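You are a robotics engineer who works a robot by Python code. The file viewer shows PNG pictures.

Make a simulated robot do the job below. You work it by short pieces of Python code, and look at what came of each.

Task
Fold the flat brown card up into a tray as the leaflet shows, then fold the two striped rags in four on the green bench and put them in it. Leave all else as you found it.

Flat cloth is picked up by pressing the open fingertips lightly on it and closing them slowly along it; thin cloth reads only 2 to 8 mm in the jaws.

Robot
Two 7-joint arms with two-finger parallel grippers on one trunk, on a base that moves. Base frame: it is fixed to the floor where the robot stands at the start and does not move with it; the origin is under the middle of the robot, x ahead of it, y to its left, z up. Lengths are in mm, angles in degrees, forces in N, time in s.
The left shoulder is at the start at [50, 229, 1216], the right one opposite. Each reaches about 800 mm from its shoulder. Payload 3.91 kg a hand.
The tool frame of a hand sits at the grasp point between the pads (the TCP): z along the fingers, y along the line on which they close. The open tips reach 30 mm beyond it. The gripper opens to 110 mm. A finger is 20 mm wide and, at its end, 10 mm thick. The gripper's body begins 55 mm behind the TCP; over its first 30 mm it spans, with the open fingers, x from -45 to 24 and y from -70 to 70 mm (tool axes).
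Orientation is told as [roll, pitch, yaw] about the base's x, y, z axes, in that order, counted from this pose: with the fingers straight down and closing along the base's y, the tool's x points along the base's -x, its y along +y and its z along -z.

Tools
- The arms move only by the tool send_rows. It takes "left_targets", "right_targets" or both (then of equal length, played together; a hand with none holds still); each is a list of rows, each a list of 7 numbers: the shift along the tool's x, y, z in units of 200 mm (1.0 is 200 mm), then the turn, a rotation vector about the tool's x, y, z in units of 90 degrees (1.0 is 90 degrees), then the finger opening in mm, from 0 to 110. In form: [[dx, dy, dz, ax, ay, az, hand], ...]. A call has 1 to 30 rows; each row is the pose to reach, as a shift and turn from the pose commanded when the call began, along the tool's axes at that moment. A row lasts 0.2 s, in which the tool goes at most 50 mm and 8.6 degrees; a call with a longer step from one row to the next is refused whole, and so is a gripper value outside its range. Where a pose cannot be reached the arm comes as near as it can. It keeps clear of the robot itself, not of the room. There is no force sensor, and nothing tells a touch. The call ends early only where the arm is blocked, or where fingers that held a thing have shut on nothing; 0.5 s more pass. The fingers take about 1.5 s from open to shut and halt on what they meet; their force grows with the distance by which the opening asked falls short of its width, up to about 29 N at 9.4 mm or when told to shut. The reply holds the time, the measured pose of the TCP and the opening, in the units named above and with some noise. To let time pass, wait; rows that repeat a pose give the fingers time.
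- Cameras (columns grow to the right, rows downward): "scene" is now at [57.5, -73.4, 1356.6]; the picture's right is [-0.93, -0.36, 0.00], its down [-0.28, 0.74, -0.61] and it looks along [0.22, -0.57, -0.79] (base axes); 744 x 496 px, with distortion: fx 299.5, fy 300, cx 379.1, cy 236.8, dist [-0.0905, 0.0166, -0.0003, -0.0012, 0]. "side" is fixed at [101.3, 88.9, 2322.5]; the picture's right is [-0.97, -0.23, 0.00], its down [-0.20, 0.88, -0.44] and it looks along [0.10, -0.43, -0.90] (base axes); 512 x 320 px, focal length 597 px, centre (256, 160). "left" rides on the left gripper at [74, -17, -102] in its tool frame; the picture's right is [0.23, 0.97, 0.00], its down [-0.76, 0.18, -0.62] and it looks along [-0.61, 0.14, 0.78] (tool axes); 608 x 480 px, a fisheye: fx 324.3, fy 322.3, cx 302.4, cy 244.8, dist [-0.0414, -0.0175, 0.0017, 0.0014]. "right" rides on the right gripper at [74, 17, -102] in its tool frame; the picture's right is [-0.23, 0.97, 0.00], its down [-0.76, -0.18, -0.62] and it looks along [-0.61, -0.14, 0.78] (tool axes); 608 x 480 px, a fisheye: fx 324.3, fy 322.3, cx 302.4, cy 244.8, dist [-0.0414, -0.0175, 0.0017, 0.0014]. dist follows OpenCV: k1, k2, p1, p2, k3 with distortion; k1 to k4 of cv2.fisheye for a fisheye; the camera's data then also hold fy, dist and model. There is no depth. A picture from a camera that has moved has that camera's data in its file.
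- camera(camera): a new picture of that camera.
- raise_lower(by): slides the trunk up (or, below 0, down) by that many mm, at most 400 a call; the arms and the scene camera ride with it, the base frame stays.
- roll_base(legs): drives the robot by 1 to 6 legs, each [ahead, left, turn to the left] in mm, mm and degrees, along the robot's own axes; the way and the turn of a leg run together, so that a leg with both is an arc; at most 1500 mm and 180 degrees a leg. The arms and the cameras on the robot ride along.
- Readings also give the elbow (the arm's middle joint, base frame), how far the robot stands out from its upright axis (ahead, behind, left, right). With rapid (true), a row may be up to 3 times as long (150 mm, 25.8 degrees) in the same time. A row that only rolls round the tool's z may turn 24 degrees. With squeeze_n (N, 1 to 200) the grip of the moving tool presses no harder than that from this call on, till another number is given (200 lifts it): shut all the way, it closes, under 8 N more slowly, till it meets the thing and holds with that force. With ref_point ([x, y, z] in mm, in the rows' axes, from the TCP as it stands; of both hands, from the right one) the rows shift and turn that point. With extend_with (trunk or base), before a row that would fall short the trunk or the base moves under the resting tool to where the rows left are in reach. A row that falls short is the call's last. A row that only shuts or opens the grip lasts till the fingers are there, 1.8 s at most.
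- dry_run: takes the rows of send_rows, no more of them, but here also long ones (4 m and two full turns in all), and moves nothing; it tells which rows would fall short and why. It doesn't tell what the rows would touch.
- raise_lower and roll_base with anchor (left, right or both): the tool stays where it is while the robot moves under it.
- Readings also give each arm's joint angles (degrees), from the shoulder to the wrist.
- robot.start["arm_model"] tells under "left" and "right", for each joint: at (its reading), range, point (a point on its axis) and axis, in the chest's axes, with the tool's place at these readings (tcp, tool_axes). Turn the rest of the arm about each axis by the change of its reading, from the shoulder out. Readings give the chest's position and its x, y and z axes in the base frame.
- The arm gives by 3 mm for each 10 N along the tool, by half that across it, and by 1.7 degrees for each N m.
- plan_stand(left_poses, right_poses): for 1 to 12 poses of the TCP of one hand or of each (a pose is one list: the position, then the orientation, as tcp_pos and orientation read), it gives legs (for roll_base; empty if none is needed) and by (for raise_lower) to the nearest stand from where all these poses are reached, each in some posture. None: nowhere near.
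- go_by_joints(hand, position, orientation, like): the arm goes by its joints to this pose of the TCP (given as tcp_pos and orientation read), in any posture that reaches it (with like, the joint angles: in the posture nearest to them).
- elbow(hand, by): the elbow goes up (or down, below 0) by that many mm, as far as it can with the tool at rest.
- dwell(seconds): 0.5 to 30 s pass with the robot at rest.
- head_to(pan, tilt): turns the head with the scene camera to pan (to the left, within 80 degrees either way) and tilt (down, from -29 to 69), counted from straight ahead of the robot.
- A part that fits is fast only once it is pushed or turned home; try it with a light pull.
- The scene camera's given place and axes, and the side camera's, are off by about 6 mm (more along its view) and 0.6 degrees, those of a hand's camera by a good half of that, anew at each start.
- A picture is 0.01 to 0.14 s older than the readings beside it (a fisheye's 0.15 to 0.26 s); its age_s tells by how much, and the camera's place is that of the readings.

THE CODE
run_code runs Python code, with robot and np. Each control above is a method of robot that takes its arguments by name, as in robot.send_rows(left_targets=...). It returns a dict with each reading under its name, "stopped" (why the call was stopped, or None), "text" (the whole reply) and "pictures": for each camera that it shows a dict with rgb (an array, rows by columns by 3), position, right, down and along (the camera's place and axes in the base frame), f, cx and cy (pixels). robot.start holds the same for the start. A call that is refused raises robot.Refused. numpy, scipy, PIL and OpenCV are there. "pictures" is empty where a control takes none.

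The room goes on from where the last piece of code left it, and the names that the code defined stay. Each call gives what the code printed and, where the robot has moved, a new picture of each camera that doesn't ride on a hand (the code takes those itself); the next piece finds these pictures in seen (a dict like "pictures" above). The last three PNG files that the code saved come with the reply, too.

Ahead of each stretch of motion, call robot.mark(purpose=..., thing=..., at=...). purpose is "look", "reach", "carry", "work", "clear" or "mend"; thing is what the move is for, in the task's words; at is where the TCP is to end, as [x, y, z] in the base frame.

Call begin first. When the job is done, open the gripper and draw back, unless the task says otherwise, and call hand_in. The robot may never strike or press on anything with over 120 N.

Request:
begin()

```text
The code runs in /workdir/runs/start0.
time_s: 0.0
left_tcp_pos: [408.8, -75.8, 1052.7]
left_orientation: [-0.4, 0.2, 0.2]
left_grip_width: 110.0
left_joint angles: [95.1, 2.4, -90.9, 86.7, -84.7, 89.2, -95.6]
left_elbow: [358.9, 222.1, 1242.8]
right_tcp_pos: [332.4, -346.6, 983.4]
right_orientation: [-0.2, 0.5, 0.2]
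right_grip_width: 110.0
right_joint angles: [-30.2, 111.3, 12.0, 126.6, 94.0, -63.9, 43.2]
right_elbow: [124.9, -515.9, 1306.0]
trunk travel left (down, up): [-436.0, 67.0]
robot x, y, heading: [-2.3, 0.8, -0.2]
stands out: [450.0, 300.0, 300.0, 590.0]
chest position: [-0.1, 0.0, 1215.6]
chest axes: [[1.0, 0.0, 0.0], [0.0, 1.0, 0.0], [0.0, 0.0, 1.0]]
head pan, tilt: [-68.9, 52.1]
at 0 s; pictures: scene, side
```

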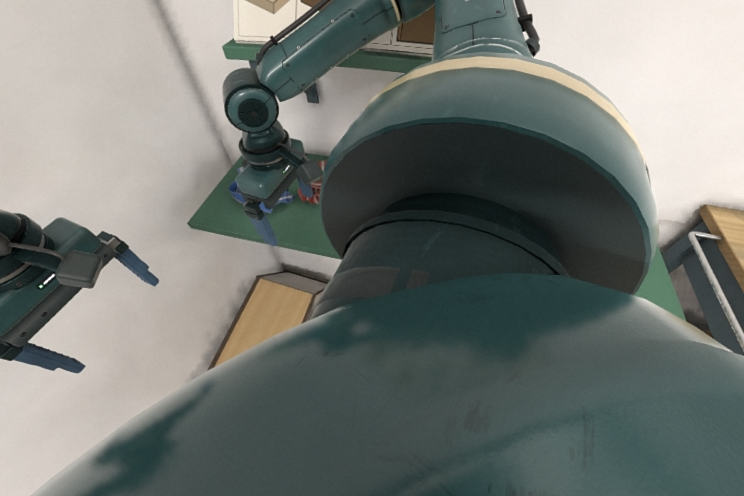

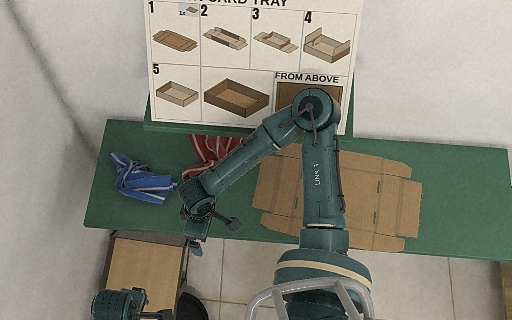

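```python
import cv2, json
from PIL import Image
s=robot.start
for k,v in s.items():
    if k not in('pictures','text'): print(k,v)
for k,p in s['pictures'].items():
    print(k,{a:b for a,b in p.items() if a!='rgb'})
def save(name,rgb,scale=1,crop=None):
    im=Image.fromarray(np.asarray(rgb).astype(np.uint8))
    if crop: im=im.crop(crop)
    if scale!=1: im=im.resize((int(im.width*scale),int(im.height*scale)),Image.LANCZOS)
    im.save(name)
save('side.png',s['pictures']['side']['rgb'],3)
print([m for m in dir(robot) if not m.startswith('_')])
```

```text
stopped None
time_s 0.0
left_tcp_pos [408.8, -75.8, 1052.7]
left_orientation [-0.4, 0.2, 0.2]
left_grip_width 110.0
left_joint angles [95.1, 2.4, -90.9, 86.7, -84.7, 89.2, -95.6]
left_elbow [358.9, 222.1, 1242.8]
right_tcp_pos [332.4, -346.6, 983.4]
right_orientation [-0.2, 0.5, 0.2]
right_grip_width 110.0
right_joint angles [-30.2, 111.3, 12.0, 126.6, 94.0, -63.9, 43.2]
right_elbow [124.9, -515.9, 1306.0]
trunk travel left (down, up) [-436.0, 67.0]
robot x, y, heading [-2.3, 0.8, -0.2]
stands out [450.0, 300.0, 300.0, 590.0]
chest position [-0.1, 0.0, 1215.6]
chest axes [[1.0, 0.0, 0.0], [0.0, 1.0, 0.0], [0.0, 0.0, 1.0]]
head pan, tilt [-68.9, 52.1]
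arm_model {'left': {'at': [95.11, 2.41, -90.9, 86.68, -84.67, 89.25, -95.63], 'range': [[-66.0, 170.0], [-23.0, 147.0], [-147.0, 147.0], [2.0, 144.0], [-164.0, 164.0], [-115.0, 115.0], [-172.0, 172.0]], 'point': [[50.0, 164.6, 0.0], [50.0, 229.0, 0.0], [142.5, 232.9, 8.3], [359.4, 222.1, 27.3], [388.9, 128.5, 28.5], [409.5, -74.4, 27.1], [409.3, -74.8, -27.9]], 'axis': [[0.0, -1.0, 0.0], [-0.089, 0.0, 0.996], [-0.9951, -0.0421, -0.0889], [0.0884, 0.0158, -0.996], [-0.1009, 0.9949, 0.0068], [0.9949, 0.101, -0.0035], [0.0028, 0.0067, 1.0]], 'slides': [False, False, False, False, False, False, False], 'tcp': [408.9, -75.7, -162.9], 'tool_axes': [[-1.0, -0.0029, 0.0028], [-0.0029, 1.0, -0.0067], [-0.0028, -0.0067, -1.0]]}, 'right': {'at': [-30.18, 111.29, 11.97, 126.56, 93.99, -63.91, 43.19], 'range': [[-66.0, 170.0], [-23.0, 147.0], [-147.0, 147.0], [2.0, 144.0], [-164.0, 164.0], [-115.0, 115.0], [-172.0, 172.0]], 'point': [[50.0, -164.6, 0.0], [50.0, -229.0, 0.0], [67.0, -315.7, 29.2], [125.4, -516.3, 90.8], [201.9, -471.3, 49.0], [334.2, -345.8, -42.3], [333.7, -346.0, -97.3]], 'axis': [[0.0, -1.0, 0.0], [-0.8645, 0.0, 0.5027], [0.1825, -0.9318, 0.3138], [0.2789, 0.3551, 0.8922], [0.6487, 0.6155, -0.4477], [0.687, -0.7266, -0.0035], [-0.0088, -0.0036, -1.0]], 'slides': [False, False, False, False, False, False, False], 'tcp': [332.5, -346.5, -232.3], 'tool_axes': [[-1.0, -0.0036, 0.0089], [-0.0036, 1.0, -0.0036], [-0.0088, -0.0036, -1.0]]}}
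scene {'position': array([  57.5,  -73.4, 1356.6]), 'right': array([-0.9332, -0.3592,  0.    ]), 'down': array([-0.2835,  0.7366, -0.614 ]), 'along': array([ 0.2206, -0.573 , -0.7893]), 'f': 299.5, 'cx': 379.1, 'cy': 236.8, 'fy': 300.0, 'dist': array([-0.0905,  0.0166, -0.0003, -0.0012,  0.    ]), 'model': 'radial', 'age_s': 0.036}
right {'position': array([ 260. , -329.3, 1084.6]), 'right': array([ 0.2227,  0.9749, -0.0045]), 'down': array([ 0.7674, -0.1725,  0.6175]), 'along': array([ 0.6012, -0.1409, -0.7866]), 'f': 324.3, 'cx': 302.4, 'cy': 244.8, 'fy': 322.3, 'dist': array([-0.0414, -0.0175,  0.0017,  0.0014]), 'model': 'fisheye', 'age_s': 0.2}
left {'position': array([ 334.6,  -92.5, 1155.5]), 'right': array([-0.2312,  0.973 , -0.0052]), 'down': array([0.7622, 0.1844, 0.6205]), 'along': array([ 0.6047,  0.1394, -0.7842]), 'f': 324.3, 'cx': 302.4, 'cy': 244.8, 'fy': 322.3, 'dist': array([-0.0414, -0.0175,  0.0017,  0.0014]), 'model': 'fisheye', 'age_s': 0.234}
side {'position': array([ 101.3,   88.9, 2322.5]), 'right': array([-0.9744, -0.225 ,  0.    ]), 'down': array([-0.2022,  0.8757, -0.4385]), 'along': array([ 0.0987, -0.4272, -0.8987]), 'f': 597.1, 'cx': 256.0, 'cy': 160.0, 'age_s': 0.1}
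['Refused', 'start']
at 0 s; pictures: side.png
```

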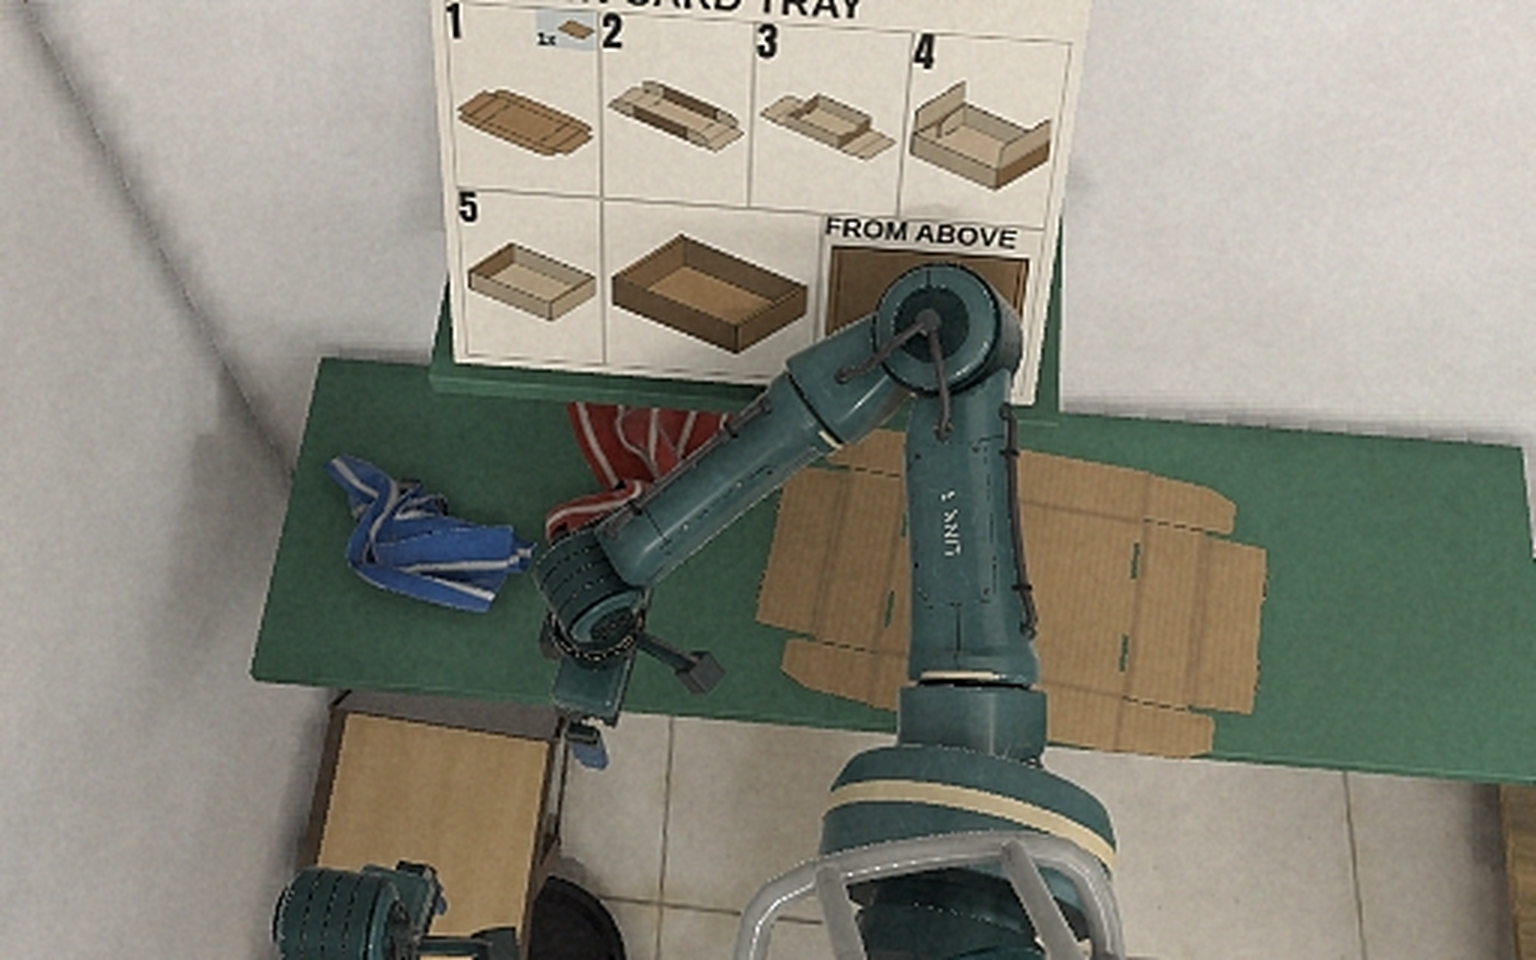

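```python
save('l.png',s['pictures']['left']['rgb'],1.5)
save('r.png',s['pictures']['right']['rgb'],1.5)
save('lf.png',s['pictures']['side']['rgb'],6,(135,0,370,140))
```

```text
at 0 s; pictures: l.png, r.png, lf.png
```

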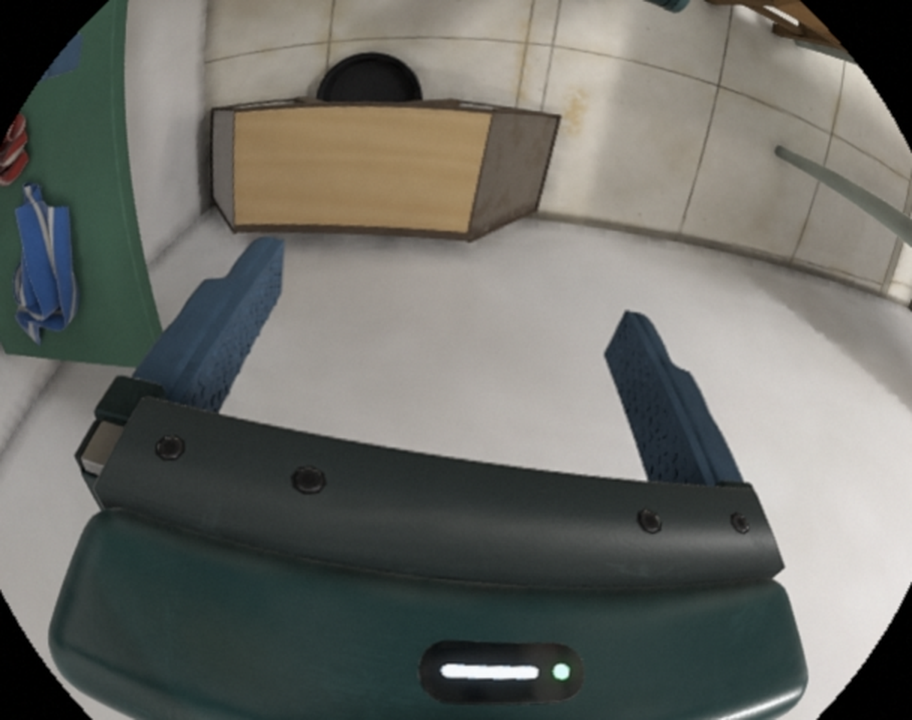

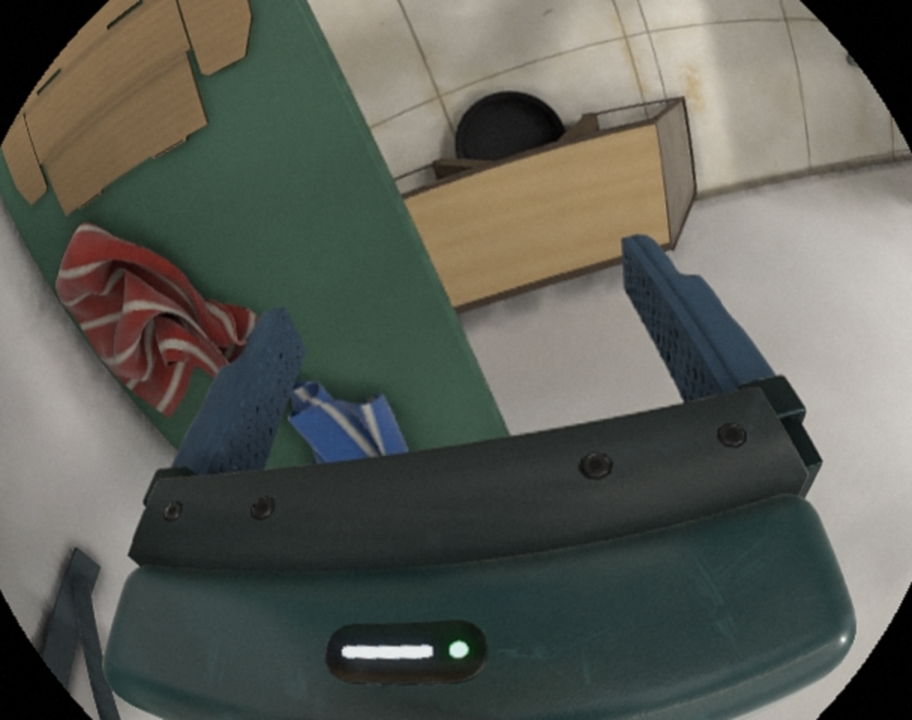

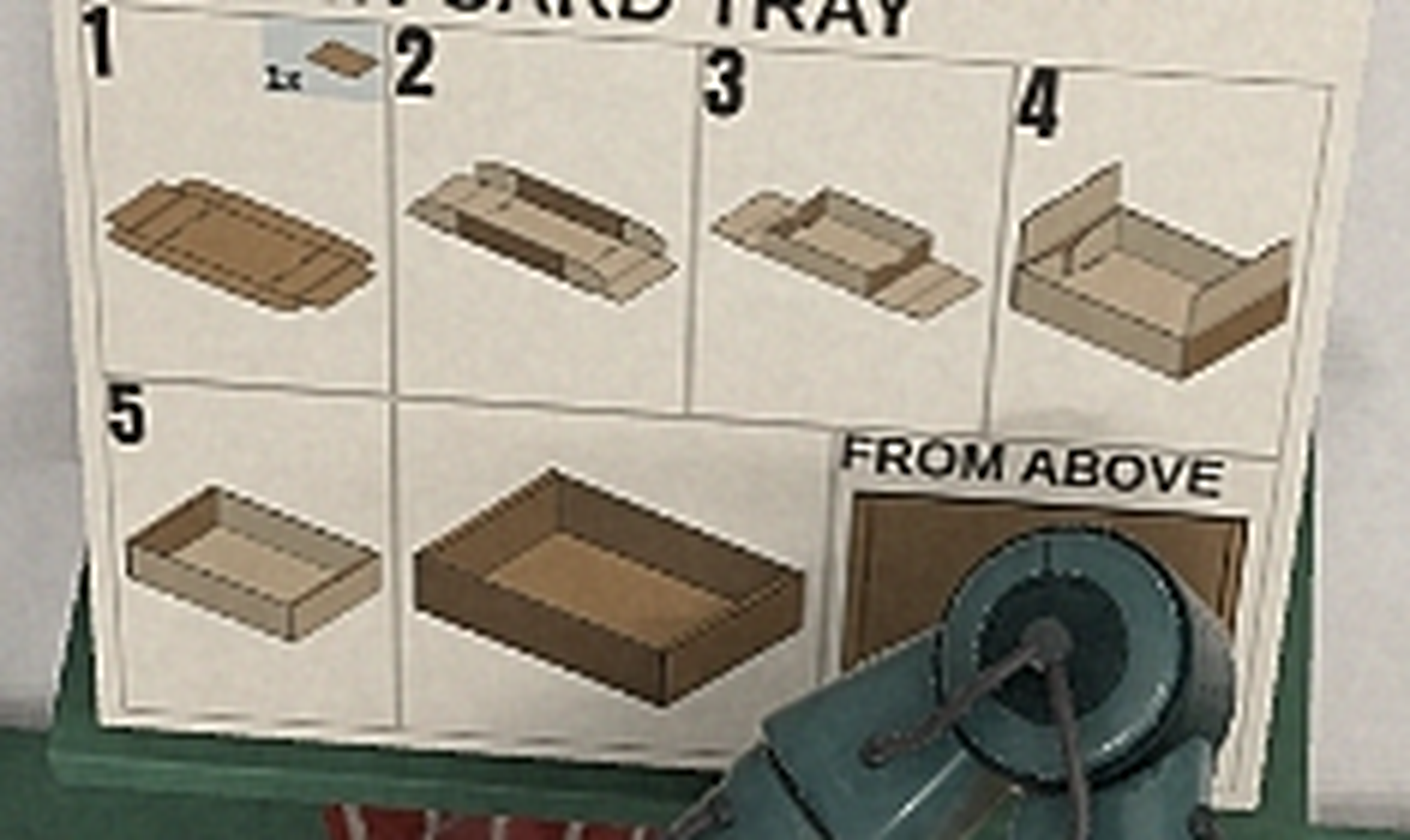

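```python
from scipy.spatial.transform import Rotation as Rot
def Rcam(p): return np.array([p['right'],p['down'],p['along']],float).T
def Kof(p): return np.array([[p['f'],0,p['cx']],[0,p.get('fy',p['f']),p['cy']],[0,0,1.]])
def ray(p,uv):
    uv=np.array(uv,float).reshape(-1,1,2)
    m=p.get('model')
    if m=='fisheye':
        x=(uv[:,0,0]-p['cx'])/p['f']; y=(uv[:,0,1]-p['cy'])/p['fy']
        td=np.hypot(x,y); th=td.copy(); k=p['dist']
        for i in range(30):
            th=td/(1+k[0]*th**2+k[1]*th**4+k[2]*th**6+k[3]*th**8)
        sc=np.sin(th)/np.maximum(td,1e-9)
        d=np.c_[x*sc,y*sc,np.cos(th)]
    elif m=='radial':
        n=cv2.undistortPointsIter(uv,Kof(p),np.array(p['dist'],float),None,None,(3,100,1e-9))[:,0]
        d=np.c_[n,np.ones(len(n))]
    else:
        d=np.c_[(uv[:,0,0]-p['cx'])/p['f'],(uv[:,0,1]-p['cy'])/p['f'],np.ones(len(uv))]
    d=d@Rcam(p).T
    d/=np.linalg.norm(d,axis=1)[:,None]
    return d if len(d)>1 else d[0]
def proj(p,P):
    P=np.array(P,float).reshape(-1,3)
    c=(P-np.array(p['position']))@Rcam(p)
    m=p.get('model')
    if m=='fisheye':
        r=np.hypot(c[:,0],c[:,1]); th=np.arctan2(r,c[:,2]); k=p['dist']
        td=th*(1+k[0]*th**2+k[1]*th**4+k[2]*th**6+k[3]*th**8)
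        uv=np.c_[p['cx']+p['f']*td*c[:,0]/np.maximum(r,1e-9),p['cy']+p['fy']*td*c[:,1]/np.maximum(r,1e-9)]
    elif m=='radial':
        x=c[:,0]/c[:,2];y=c[:,1]/c[:,2];r2=x*x+y*y;k=p['dist']
        g=1+k[0]*r2+k[1]*r2**2+k[4]*r2**3
        xd=x*g+2*k[2]*x*y+k[3]*(r2+2*x*x); yd=y*g+k[2]*(r2+2*y*y)+2*k[3]*x*y
        uv=np.c_[p['cx']+p['f']*xd,p['cy']+p['fy']*yd]
    else:
        uv=np.c_[p['cx']+p['f']*c[:,0]/c[:,2],p['cy']+p['f']*c[:,1]/c[:,2]]
    return uv if len(uv)>1 else uv[0]
def onz(p,uv,z):
    d=np.atleast_2d(ray(p,uv)); o=np.array(p['position'])
    P=o+d*((z-o[2])/d[:,2])[:,None]
    return P if len(P)>1 else P[0]
def tri(*obs):
    A=np.zeros((3,3));b=np.zeros(3);L=[]
    for p,uv in obs:
        d=ray(p,uv);o=np.array(p['position']);M=np.eye(3)-np.outer(d,d);A+=M;b+=M@o;L.append((M,o))
    X=np.linalg.solve(A,b)
    return X,[round(float(np.linalg.norm(M@(X-o))),1) for M,o in L]
np.set_printoptions(precision=1,suppress=True,linewidth=160)
P0=s['pictures']
sd,rr,ll,sc=P0['side'],P0['right'],P0['left'],P0['scene']
print('card corner near',tri((sd,(757/3,622/3)),(rr,(207/1.5,124/1.5))))
print('card corner far',tri((sd,(783/3,483/3)),(rr,(66/1.5,215/1.5))))
print('ear',tri((sd,(787/3,641/3)),(rr,(205/1.5,74/1.5))))
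print('bench corner',tri((sd,(252/3,677/3)),(sc,(188,223)),(ll,(165/1.5,367/1.5))))
print('bench corner',tri((sd,(252/3,677/3)),(sc,(188,223))))
```

```text
card corner near (array([ 250.8, -507.8,  762.4]), [1.6, 1.6])
card corner far (array([ 255. , -627.1,  818. ]), [2.8, 2.8])
ear (array([ 216.6, -487.5,  781.6]), [0.1, 0.1])
bench corner (array([ 676.6, -337.9,  803.1]), [2.2, 5.1, 6.0])
bench corner (array([ 672.4, -339.1,  807.3]), [2.2, 2.2])
at 0 s; pictures: none, as the robot has not moved
```

```python
for z in (780,800):
  print(z)
  for n,uv in dict(bFL=(252,677),bBL=(323,358),bBR=(1522,447),bF=(1535,778),bF2=(900,730),cNL=(757,622),cFL=(783,483),cFR=(1267,549),cNR=(1253,712),earNR=(1212,752),earFR=(1232,505),blue=(430,540),red=(620,470)).items():
    print(n,onz(sd,np.array(uv)/3,z))
print('stool',tri((sd,(345/3,712/3)),(ll,(234/1.5,230/1.5))),tri((sd,(548/3,741/3)),(ll,(234/1.5,110/1.5))))
print('ledge',tri((sd,(432/3,378/3)),(sc,(223,47))))
save('sc.png',sc['rgb'],2)
```

```text
780
bFL [ 683.1 -344.5  780. ]
bBL [ 730.7 -676.2  780. ]
bBR [-431.7 -843.   780. ]
bF [-457.8 -511.   780. ]
bF2 [  99.2 -427.8  780. ]
cNL [ 247.8 -500.   780. ]
cFL [ 256.  -644.4  780. ]
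cFR [-202.8 -679.6  780. ]
cNR [-207.5 -516.   780. ]
earNR [-176.  -470.4  780. ]
earFR [-165.5 -717.9  780. ]
blue [ 567.  -511.3  780. ]
red [ 411.7 -622.8  780. ]
800
bFL [ 675.5 -338.9  800. ]
bBL [ 722.6 -666.3  800. ]
bBR [-424.7 -830.9  800. ]
bF [-450.5 -503.2  800. ]
bF2 [  99.2 -421.1  800. ]
cNL [ 245.9 -492.4  800. ]
cFL [ 254.  -634.9  800. ]
cFR [-198.9 -669.6  800. ]
cNR [-203.5 -508.2  800. ]
earNR [-172.4 -463.1  800. ]
earFR [-162.1 -707.4  800. ]
blue [ 561.  -503.5  800. ]
red [ 407.6 -613.5  800. ]
stool (array([ 743.3, -454.9,  309.8]), [6.9, 6.9]) (array([ 510. , -499.2,  241.1]), [0.3, 0.3])
ledge (array([ 484.8, -477.1, 1182.2]), [1.9, 1.9])
at 0 s; pictures: sc.png
```

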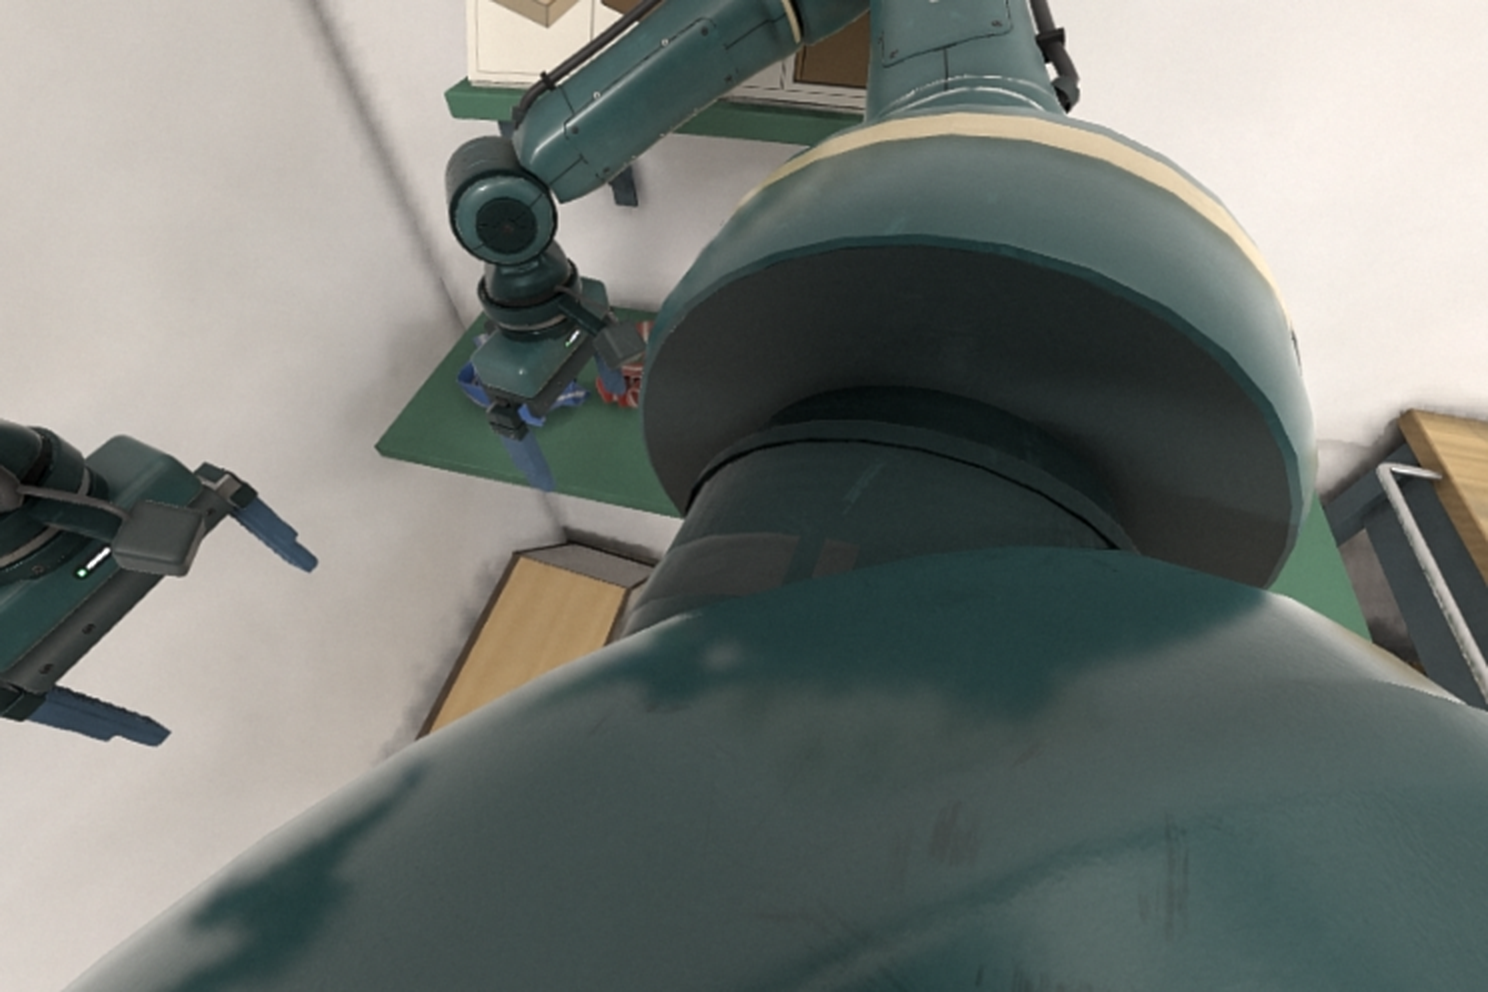

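```python
from scipy.optimize import least_squares
AM=s['arm_model']
R0=np.diag([-1.,1,-1])
def ori2R(o): return Rot.from_euler('xyz',o,degrees=True).as_matrix()@R0
def R2ori(R): return Rot.from_matrix(R@R0.T).as_euler('xyz',degrees=True)
def fk(h,q):
    m=AM[h]; R=np.eye(3); t=np.zeros(3); pts=[]
    for i in range(7):
        p=np.array(m['point'][i]); a=np.array(m['axis'][i]); a=a/np.linalg.norm(a)
        pts.append(R@p+t)
        Ri=Rot.from_rotvec(a*np.radians(q[i]-m['at'][i])).as_matrix()
        t=R@(p-Ri@p)+t; R=R@Ri
    return R@np.array(m['tcp'])+t, R@np.array(m['tool_axes']).T, np.array(pts)
def ik(h,p,R,q0,elb=None,we=0.02):
    lo=np.array(AM[h]['range'])[:,0]+3; hi=np.array(AM[h]['range'])[:,1]-3
    def f(q):
        pp,RR,pts=fk(h,q)
        r=[*(pp-p),*(Rot.from_matrix(RR@R.T).as_rotvec()*300)]
        if elb is not None: r+=list((pts[3]-elb)*we)
        else: r+=list((q-q0)*0.005)
        return np.array(r)
    r=least_squares(f,np.clip(q0,lo+.1,hi-.1),bounds=(lo,hi))
    return r.x,np.linalg.norm(r.fun[:6]),fk(h,r.x)[2]
print(ori2R(s['right_orientation']).T*100, np.array(AM['right']['tool_axes'])*100)
for h,sg in(('left',1),('right',-1)):
  for P in ([300,200*sg,-260],[330,230*sg,-260],[450,150*sg,-390],[580,100*sg,-390]):
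    q,e,pts=ik(h,np.array(P,float),R0,np.array(s[h+'_joint angles']),np.array([100,480*sg,-150]))
    print(h,P,q,round(e,1),pts[3])
print('shelf R',onz(sd,(1058/3,425/3),1165),onz(sd,(432/3,390/3),1165))
for z in(0,100,200,300): print('black',z,onz(sd,(625/3,940/3),z),onz(sd,(550/3,878/3),z))
print('black',tri((rr,(510/1.5,92/1.5)),(ll,(370/1.5,53/1.5))))
print('cart',[onz(sc,(1405/2,412/2),z) for z in (700,800,900)],onz(sd,(1500/3,790/3),800))
```

```text
[[-100.    -0.3    0.9]
 [  -0.4  100.    -0.3]
 [  -0.9   -0.4 -100. ]] [[-100.    -0.4    0.9]
 [  -0.4  100.    -0.4]
 [  -0.9   -0.4 -100. ]]
left [300, 200, -260] [  34.1   50.3  -45.5  136.9 -115.7  110.2 -111.5] 0.0 [ 178.9  458.2 -165.4]
left [330, 230, -260] [  32.1   52.5  -39.5  131.2 -115.   109.1 -120.6] 0.0 [ 168.7  467.3 -160.1]
left [450, 150, -390] [  44.8   31.2  -63.6   91.6 -127.4   90.1 -128.7] 0.1 [ 249.8  374.2 -188.4]
left [580, 100, -390] [  60.4    6.9  -65.8   43.9 -124.3   81.8 -146.8] 0.2 [ 323.6  248.  -145.9]
right [300, -200, -260] [-63.  131.3  42.7 137.   83.  -59.5  82.8] 0.2 [ 248.1 -452.8   84.5]
right [330, -230, -260] [-63.  125.6  43.  131.2  85.8 -61.6  71.4] 0.1 [ 227.1 -473.3   73.8]
right [450, -150, -390] [-63.  144.   28.8 113.7  95.  -34.4  63.8] 116.2 [ 286.4 -403.4  100.8]
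right [580, -100, -390] [-63.  144.   34.8 103.6 105.  -36.   52. ] 198.5 [ 286.8 -402.   102.3]
shelf R [  32.2 -552.5 1165. ] [ 486.4 -477.5 1165. ]
black 0 [ 387.4 -334.5    0. ] [ 503.2 -389.6    0. ]
black 100 [ 375.  -316.3  100. ] [ 485.9 -369.   100. ]
black 200 [ 362.7 -298.   200. ] [ 468.6 -348.4  200. ]
black 300 [ 350.4 -279.8  300. ] [ 451.2 -327.8  300. ]
black (array([ 363.7, -252.9,  176.5]), [7.4, 7.4])
cart [array([ -734.4, -1066.1,   700. ]), array([-613.8, -914.9,  800. ]), array([-493.2, -763.7,  900. ])] [-421.2 -485.4  800. ]
at 0 s; pictures: none, as the robot has not moved
```

```python
robot.mark(purpose="reach",thing="flat brown card",at=[-20,-380,1000])
r=robot.roll_base(legs=[[-70,45,-81.5]])
print(r['text'])
r=robot.head_to(pan=0,tilt=48)
print(r['text'])
```

```text
time_s: 3.9
left_tcp_pos: [-43.6, -341.4, 1052.9]
left_orientation: [-0.4, 0.1, -82.3]
left_grip_width: 110.0
left_joint angles: [95.1, 2.4, -90.9, 86.7, -84.7, 89.3, -95.6]
left_elbow: [245.1, -253.0, 1243.1]
right_tcp_pos: [-322.1, -301.0, 983.6]
right_orientation: [-0.2, 0.5, -82.3]
right_grip_width: 110.0
right_joint angles: [-30.1, 111.3, 12.0, 126.6, 94.0, -63.9, 43.2]
right_elbow: [-518.0, -118.1, 1306.0]
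trunk travel left (down, up): [-436.0, 67.0]
robot x, y, heading: [-23.1, 74.0, -82.4]
stands out: [450.0, 300.0, 300.0, 590.0]
chest position: [-22.4, 74.1, 1215.6]
chest axes: [[0.1312, -0.9914, 0.0004], [0.9914, 0.1312, 0.0001], [-0.0002, 0.0003, 1.0]]
head pan, tilt: [-69.0, 52.1]
time_s: 5.7
left_tcp_pos: [-43.4, -341.7, 1052.7]
left_orientation: [-0.4, 0.2, -82.3]
left_grip_width: 110.0
left_joint angles: [95.1, 2.4, -90.9, 86.7, -84.7, 89.2, -95.6]
left_elbow: [245.1, -253.0, 1243.1]
right_tcp_pos: [-322.0, -301.2, 983.5]
right_orientation: [-0.2, 0.5, -82.3]
right_grip_width: 110.0
right_joint angles: [-30.2, 111.3, 12.0, 126.6, 94.0, -63.9, 43.2]
right_elbow: [-518.0, -118.1, 1306.0]
trunk travel left (down, up): [-436.0, 67.0]
robot x, y, heading: [-23.0, 74.0, -82.4]
stands out: [450.0, 300.0, 300.0, 590.0]
chest position: [-22.1, 73.8, 1215.6]
chest axes: [[0.1312, -0.9914, 0.0], [0.9914, 0.1312, 0.0], [0.0, 0.0, 1.0]]
head pan, tilt: [0.0, 48.0]
at 6 s; pictures: scene, side
```

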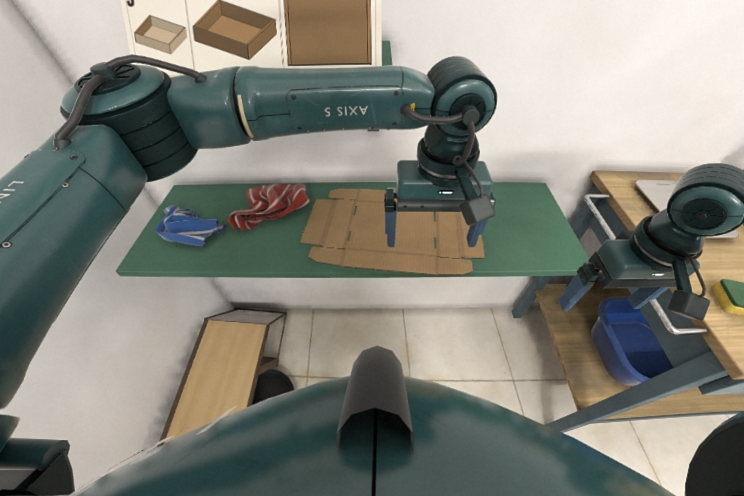

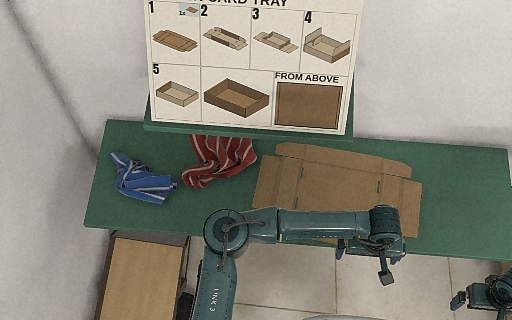

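```python
def cam(c): return robot.camera(camera=c)['pictures'][c]
A={c:cam(c) for c in('scene','side','left','right')}
save('a.png',A['left']['rgb'],2)
save('b.png',A['scene']['rgb'],4,(130,160,520,300))
save('c.png',A['side']['rgb'],4,(90,60,450,260))
print({k:v for k,v in A['scene'].items() if k!='rgb'})
```

```text
{'position': array([  -7.5,  -37.3, 1362.4]), 'right': array([-1. , -0.1,  0. ]), 'down': array([-0.1,  0.7, -0.7]), 'along': array([ 0.1, -0.7, -0.7]), 'f': 299.5, 'cx': 379.1, 'cy': 236.8, 'fy': 300.0, 'dist': array([-0.1,  0. , -0. , -0. ,  0. ]), 'model': 'radial', 'age_s': 0.026}
at 6 s; pictures: a.png, b.png, c.png
```

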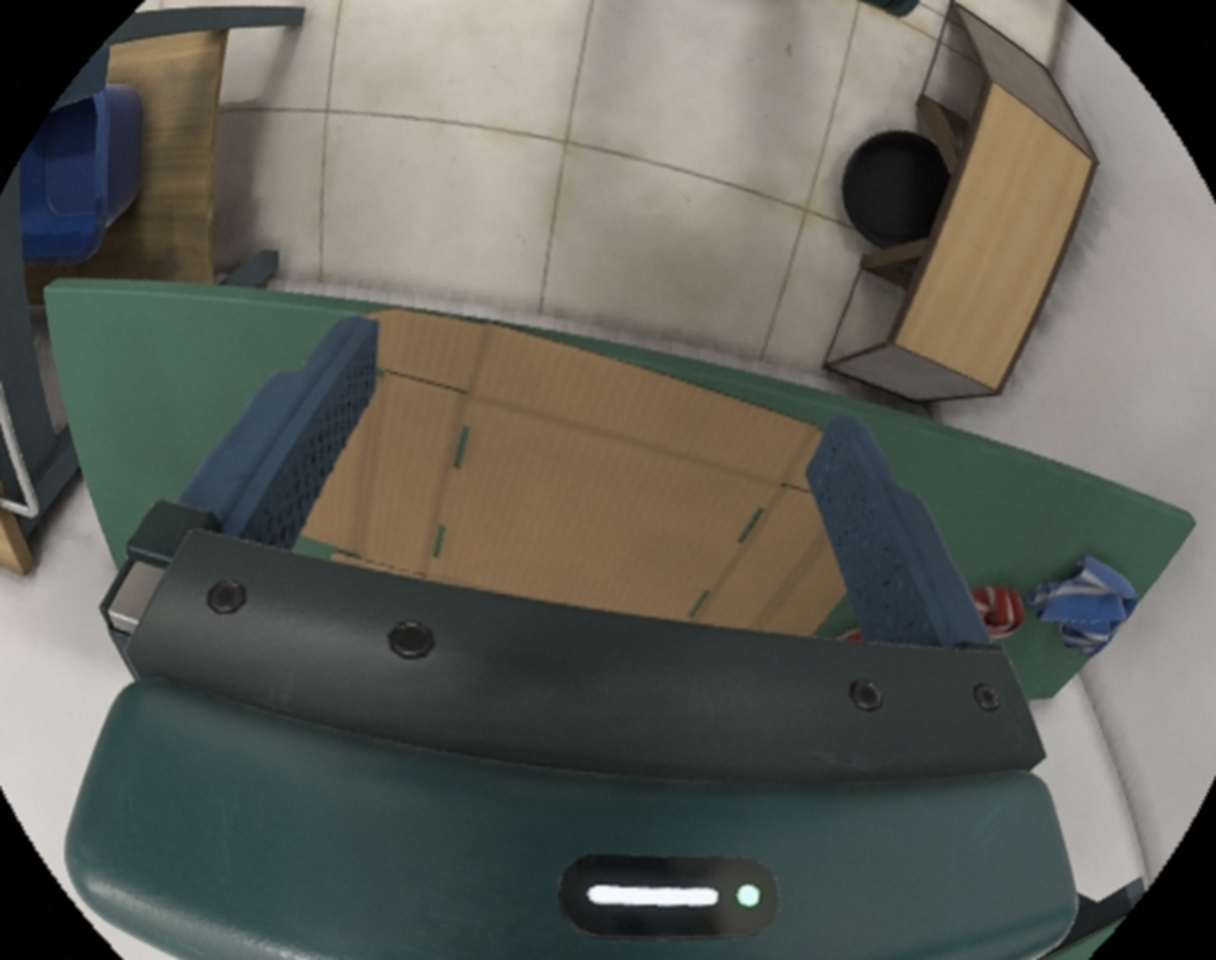

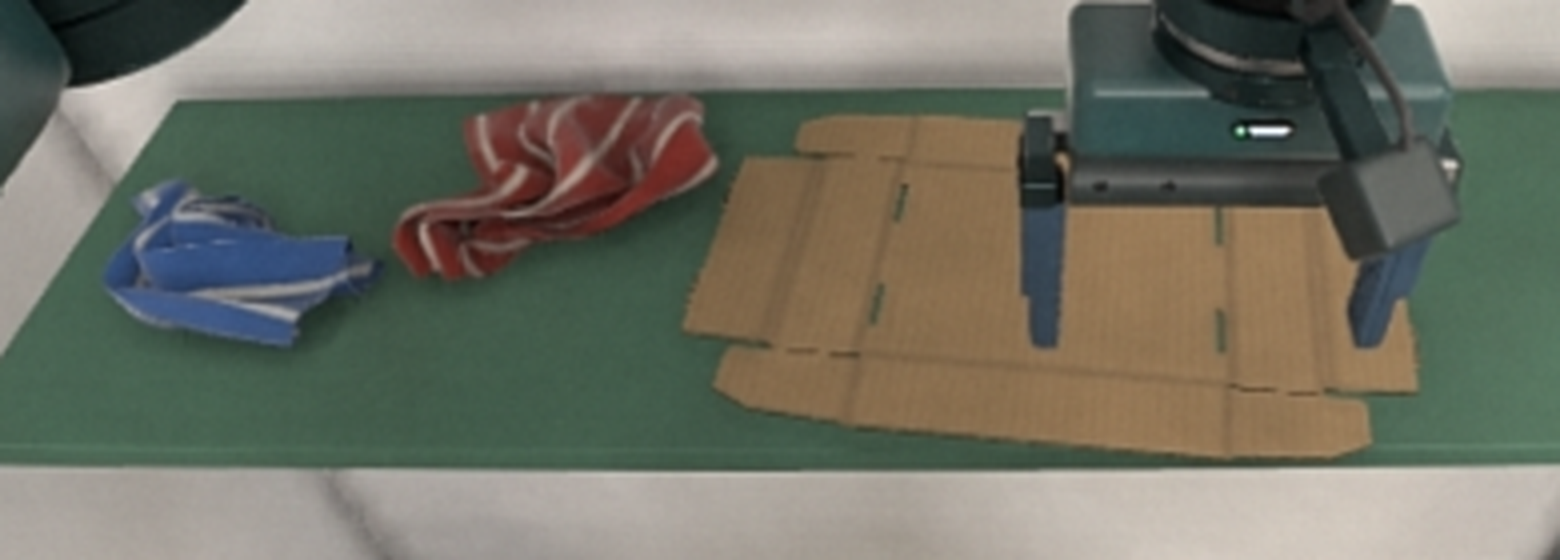

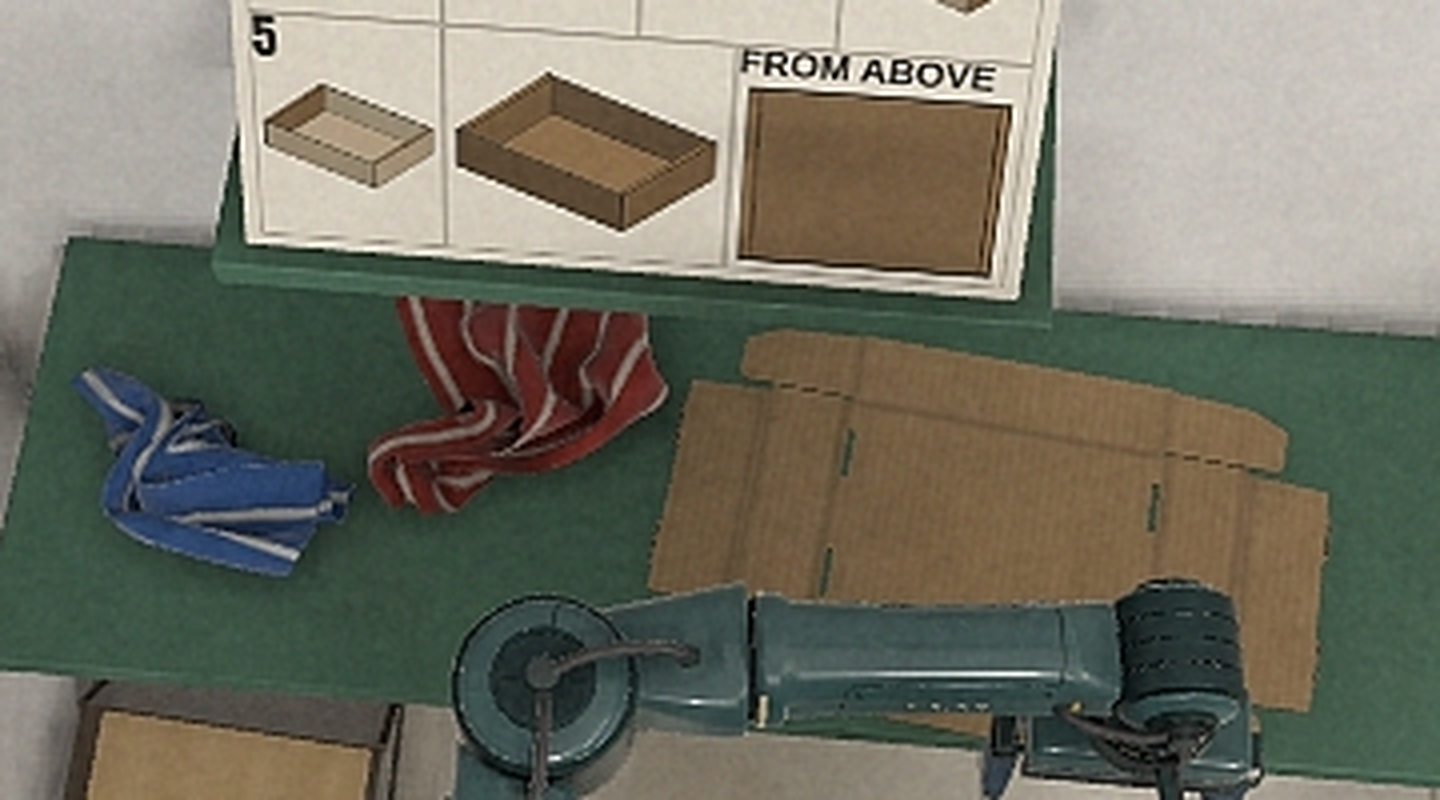

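```python
La=lambda x,y:(A['left'],(x/2-.25,y/2-.25))
Sc=lambda x,y:(A['scene'],(130+x/4-.375,160+y/4-.375))
Sd=lambda x,y:(A['side'],(90+x/4-.375,60+y/4-.375))
print('slot LN',tri(La(751,525),Sc(877,303),Sd(826,572)))
print('slot LF',tri(La(700,603),Sc(901,202),Sd(848,451)))
print('slot RN',tri(La(462,447),Sc(1221,331)))
print('slot RF',tri(La(440,541),Sc(1219,224),Sd(1154,507)))
print('corner RN',tri(La(468,392),Sc(1230,386)))
print('corner LN',tri(La(782,485),Sc(859,354)))
print('bench FL',tri(La(1193,520),(A['scene'],(117,272)),(sd,(252/3,677/3))))
print('bench FR',tri(La(46,288),(A['scene'],(591,272))))
print('bench BL',tri(La(1053,697),(A['scene'],(174,185)),(sd,(323/3,358/3))))
print('bench BR',tri((A['scene'],(546,183)),(sd,(1522/3,447/3))))
print('shelf',tri((A['scene'],(391,62)),Sd(1051,322)))
print('shelf back',tri((A['scene'],(391,41)),Sd(1057,125)))
```

```text
slot LN (array([ 133.4, -523.8,  810.8]), [5.5, 1.0, 4.6])
slot LF (array([ 136.9, -617.6,  807.9]), [7.1, 2.4, 4.8])
slot RN (array([ -75.7, -501.7,  842.6]), [0.4, 0.4])
slot RF (array([ -77.2, -628.7,  803. ]), [6.0, 3.1, 3.0])
corner RN (array([ -82. , -468.6,  834.2]), [0.6, 0.6])
corner LN (array([ 131.7, -472.2,  821.8]), [1.5, 1.5])
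bench FL (array([ 673.6, -337.6,  800.3]), [5.4, 4.3, 2.0])
bench FR (array([-465.2, -501.4,  794.8]), [2.9, 2.9])
bench BL (array([ 718.6, -657.5,  806.9]), [10.3, 5.9, 4.8])
bench BR (array([-425.3, -827.3,  804.4]), [2.2, 2.2])
shelf (array([  37.6, -529.9, 1211.6]), [1.4, 1.4])
shelf back (array([  51.7, -653. , 1210.1]), [0.2, 0.2])
at 6 s; pictures: none, as the robot has not moved
```

```python
HB=-81.8
RB=Rot.from_euler('z',HB,degrees=True).as_matrix()
def B2W(p): return np.array(p,float)@RB.T
def W2B(p): return np.array(p,float)@RB
def top(p,z,X=(380,800),Y=(-560,660),sc=1.3,grid=50,name=None):
    xs=np.arange(X[1],X[0],-1/sc); ys=np.arange(Y[1],Y[0],-1/sc)
    YY,XX=np.meshgrid(ys,xs)
    uv=proj(p,B2W(np.c_[XX.ravel(),YY.ravel(),np.full(XX.size,z)])).astype(np.float32).reshape(*XX.shape,2)
    im=cv2.remap(np.asarray(p['rgb']).astype(np.uint8),uv[...,0],uv[...,1],cv2.INTER_CUBIC)
    if grid:
        ov=im.copy()
        for x in range(int(np.ceil(X[0]/grid)*grid),int(X[1])+1,grid):
            r_=int(round((X[1]-x)*sc)); cv2.line(ov,(0,r_),(im.shape[1],r_),(255,255,0),1)
        for y in range(int(np.ceil(Y[0]/grid)*grid),int(Y[1])+1,grid):
            c_=int(round((Y[1]-y)*sc)); cv2.line(ov,(c_,0),(c_,im.shape[0]),(255,255,0),1)
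        im=cv2.addWeighted(im,.8,ov,.2,0)
        for x in range(int(np.ceil(X[0]/grid)*grid),int(X[1])+1,grid):
            cv2.putText(im,str(x),(2,int(round((X[1]-x)*sc))+4),0,.4,(255,255,0),1,cv2.LINE_AA)
        for y in range(int(np.ceil(Y[0]/grid)*grid),int(Y[1])+1,grid):
            cv2.putText(im,str(y),(int(round((Y[1]-y)*sc))-12,12),0,.4,(255,255,0),1,cv2.LINE_AA)
    if name: Image.fromarray(im).save(name)
    return im
for n,p in(('a.png',A['left']),('b.png',A['side']),('c.png',P0['right'])):
    top(p,803,(400,760),(-320,220),2.6,name=n)
```

```text
at 6 s; pictures: a.png, b.png, c.png
```

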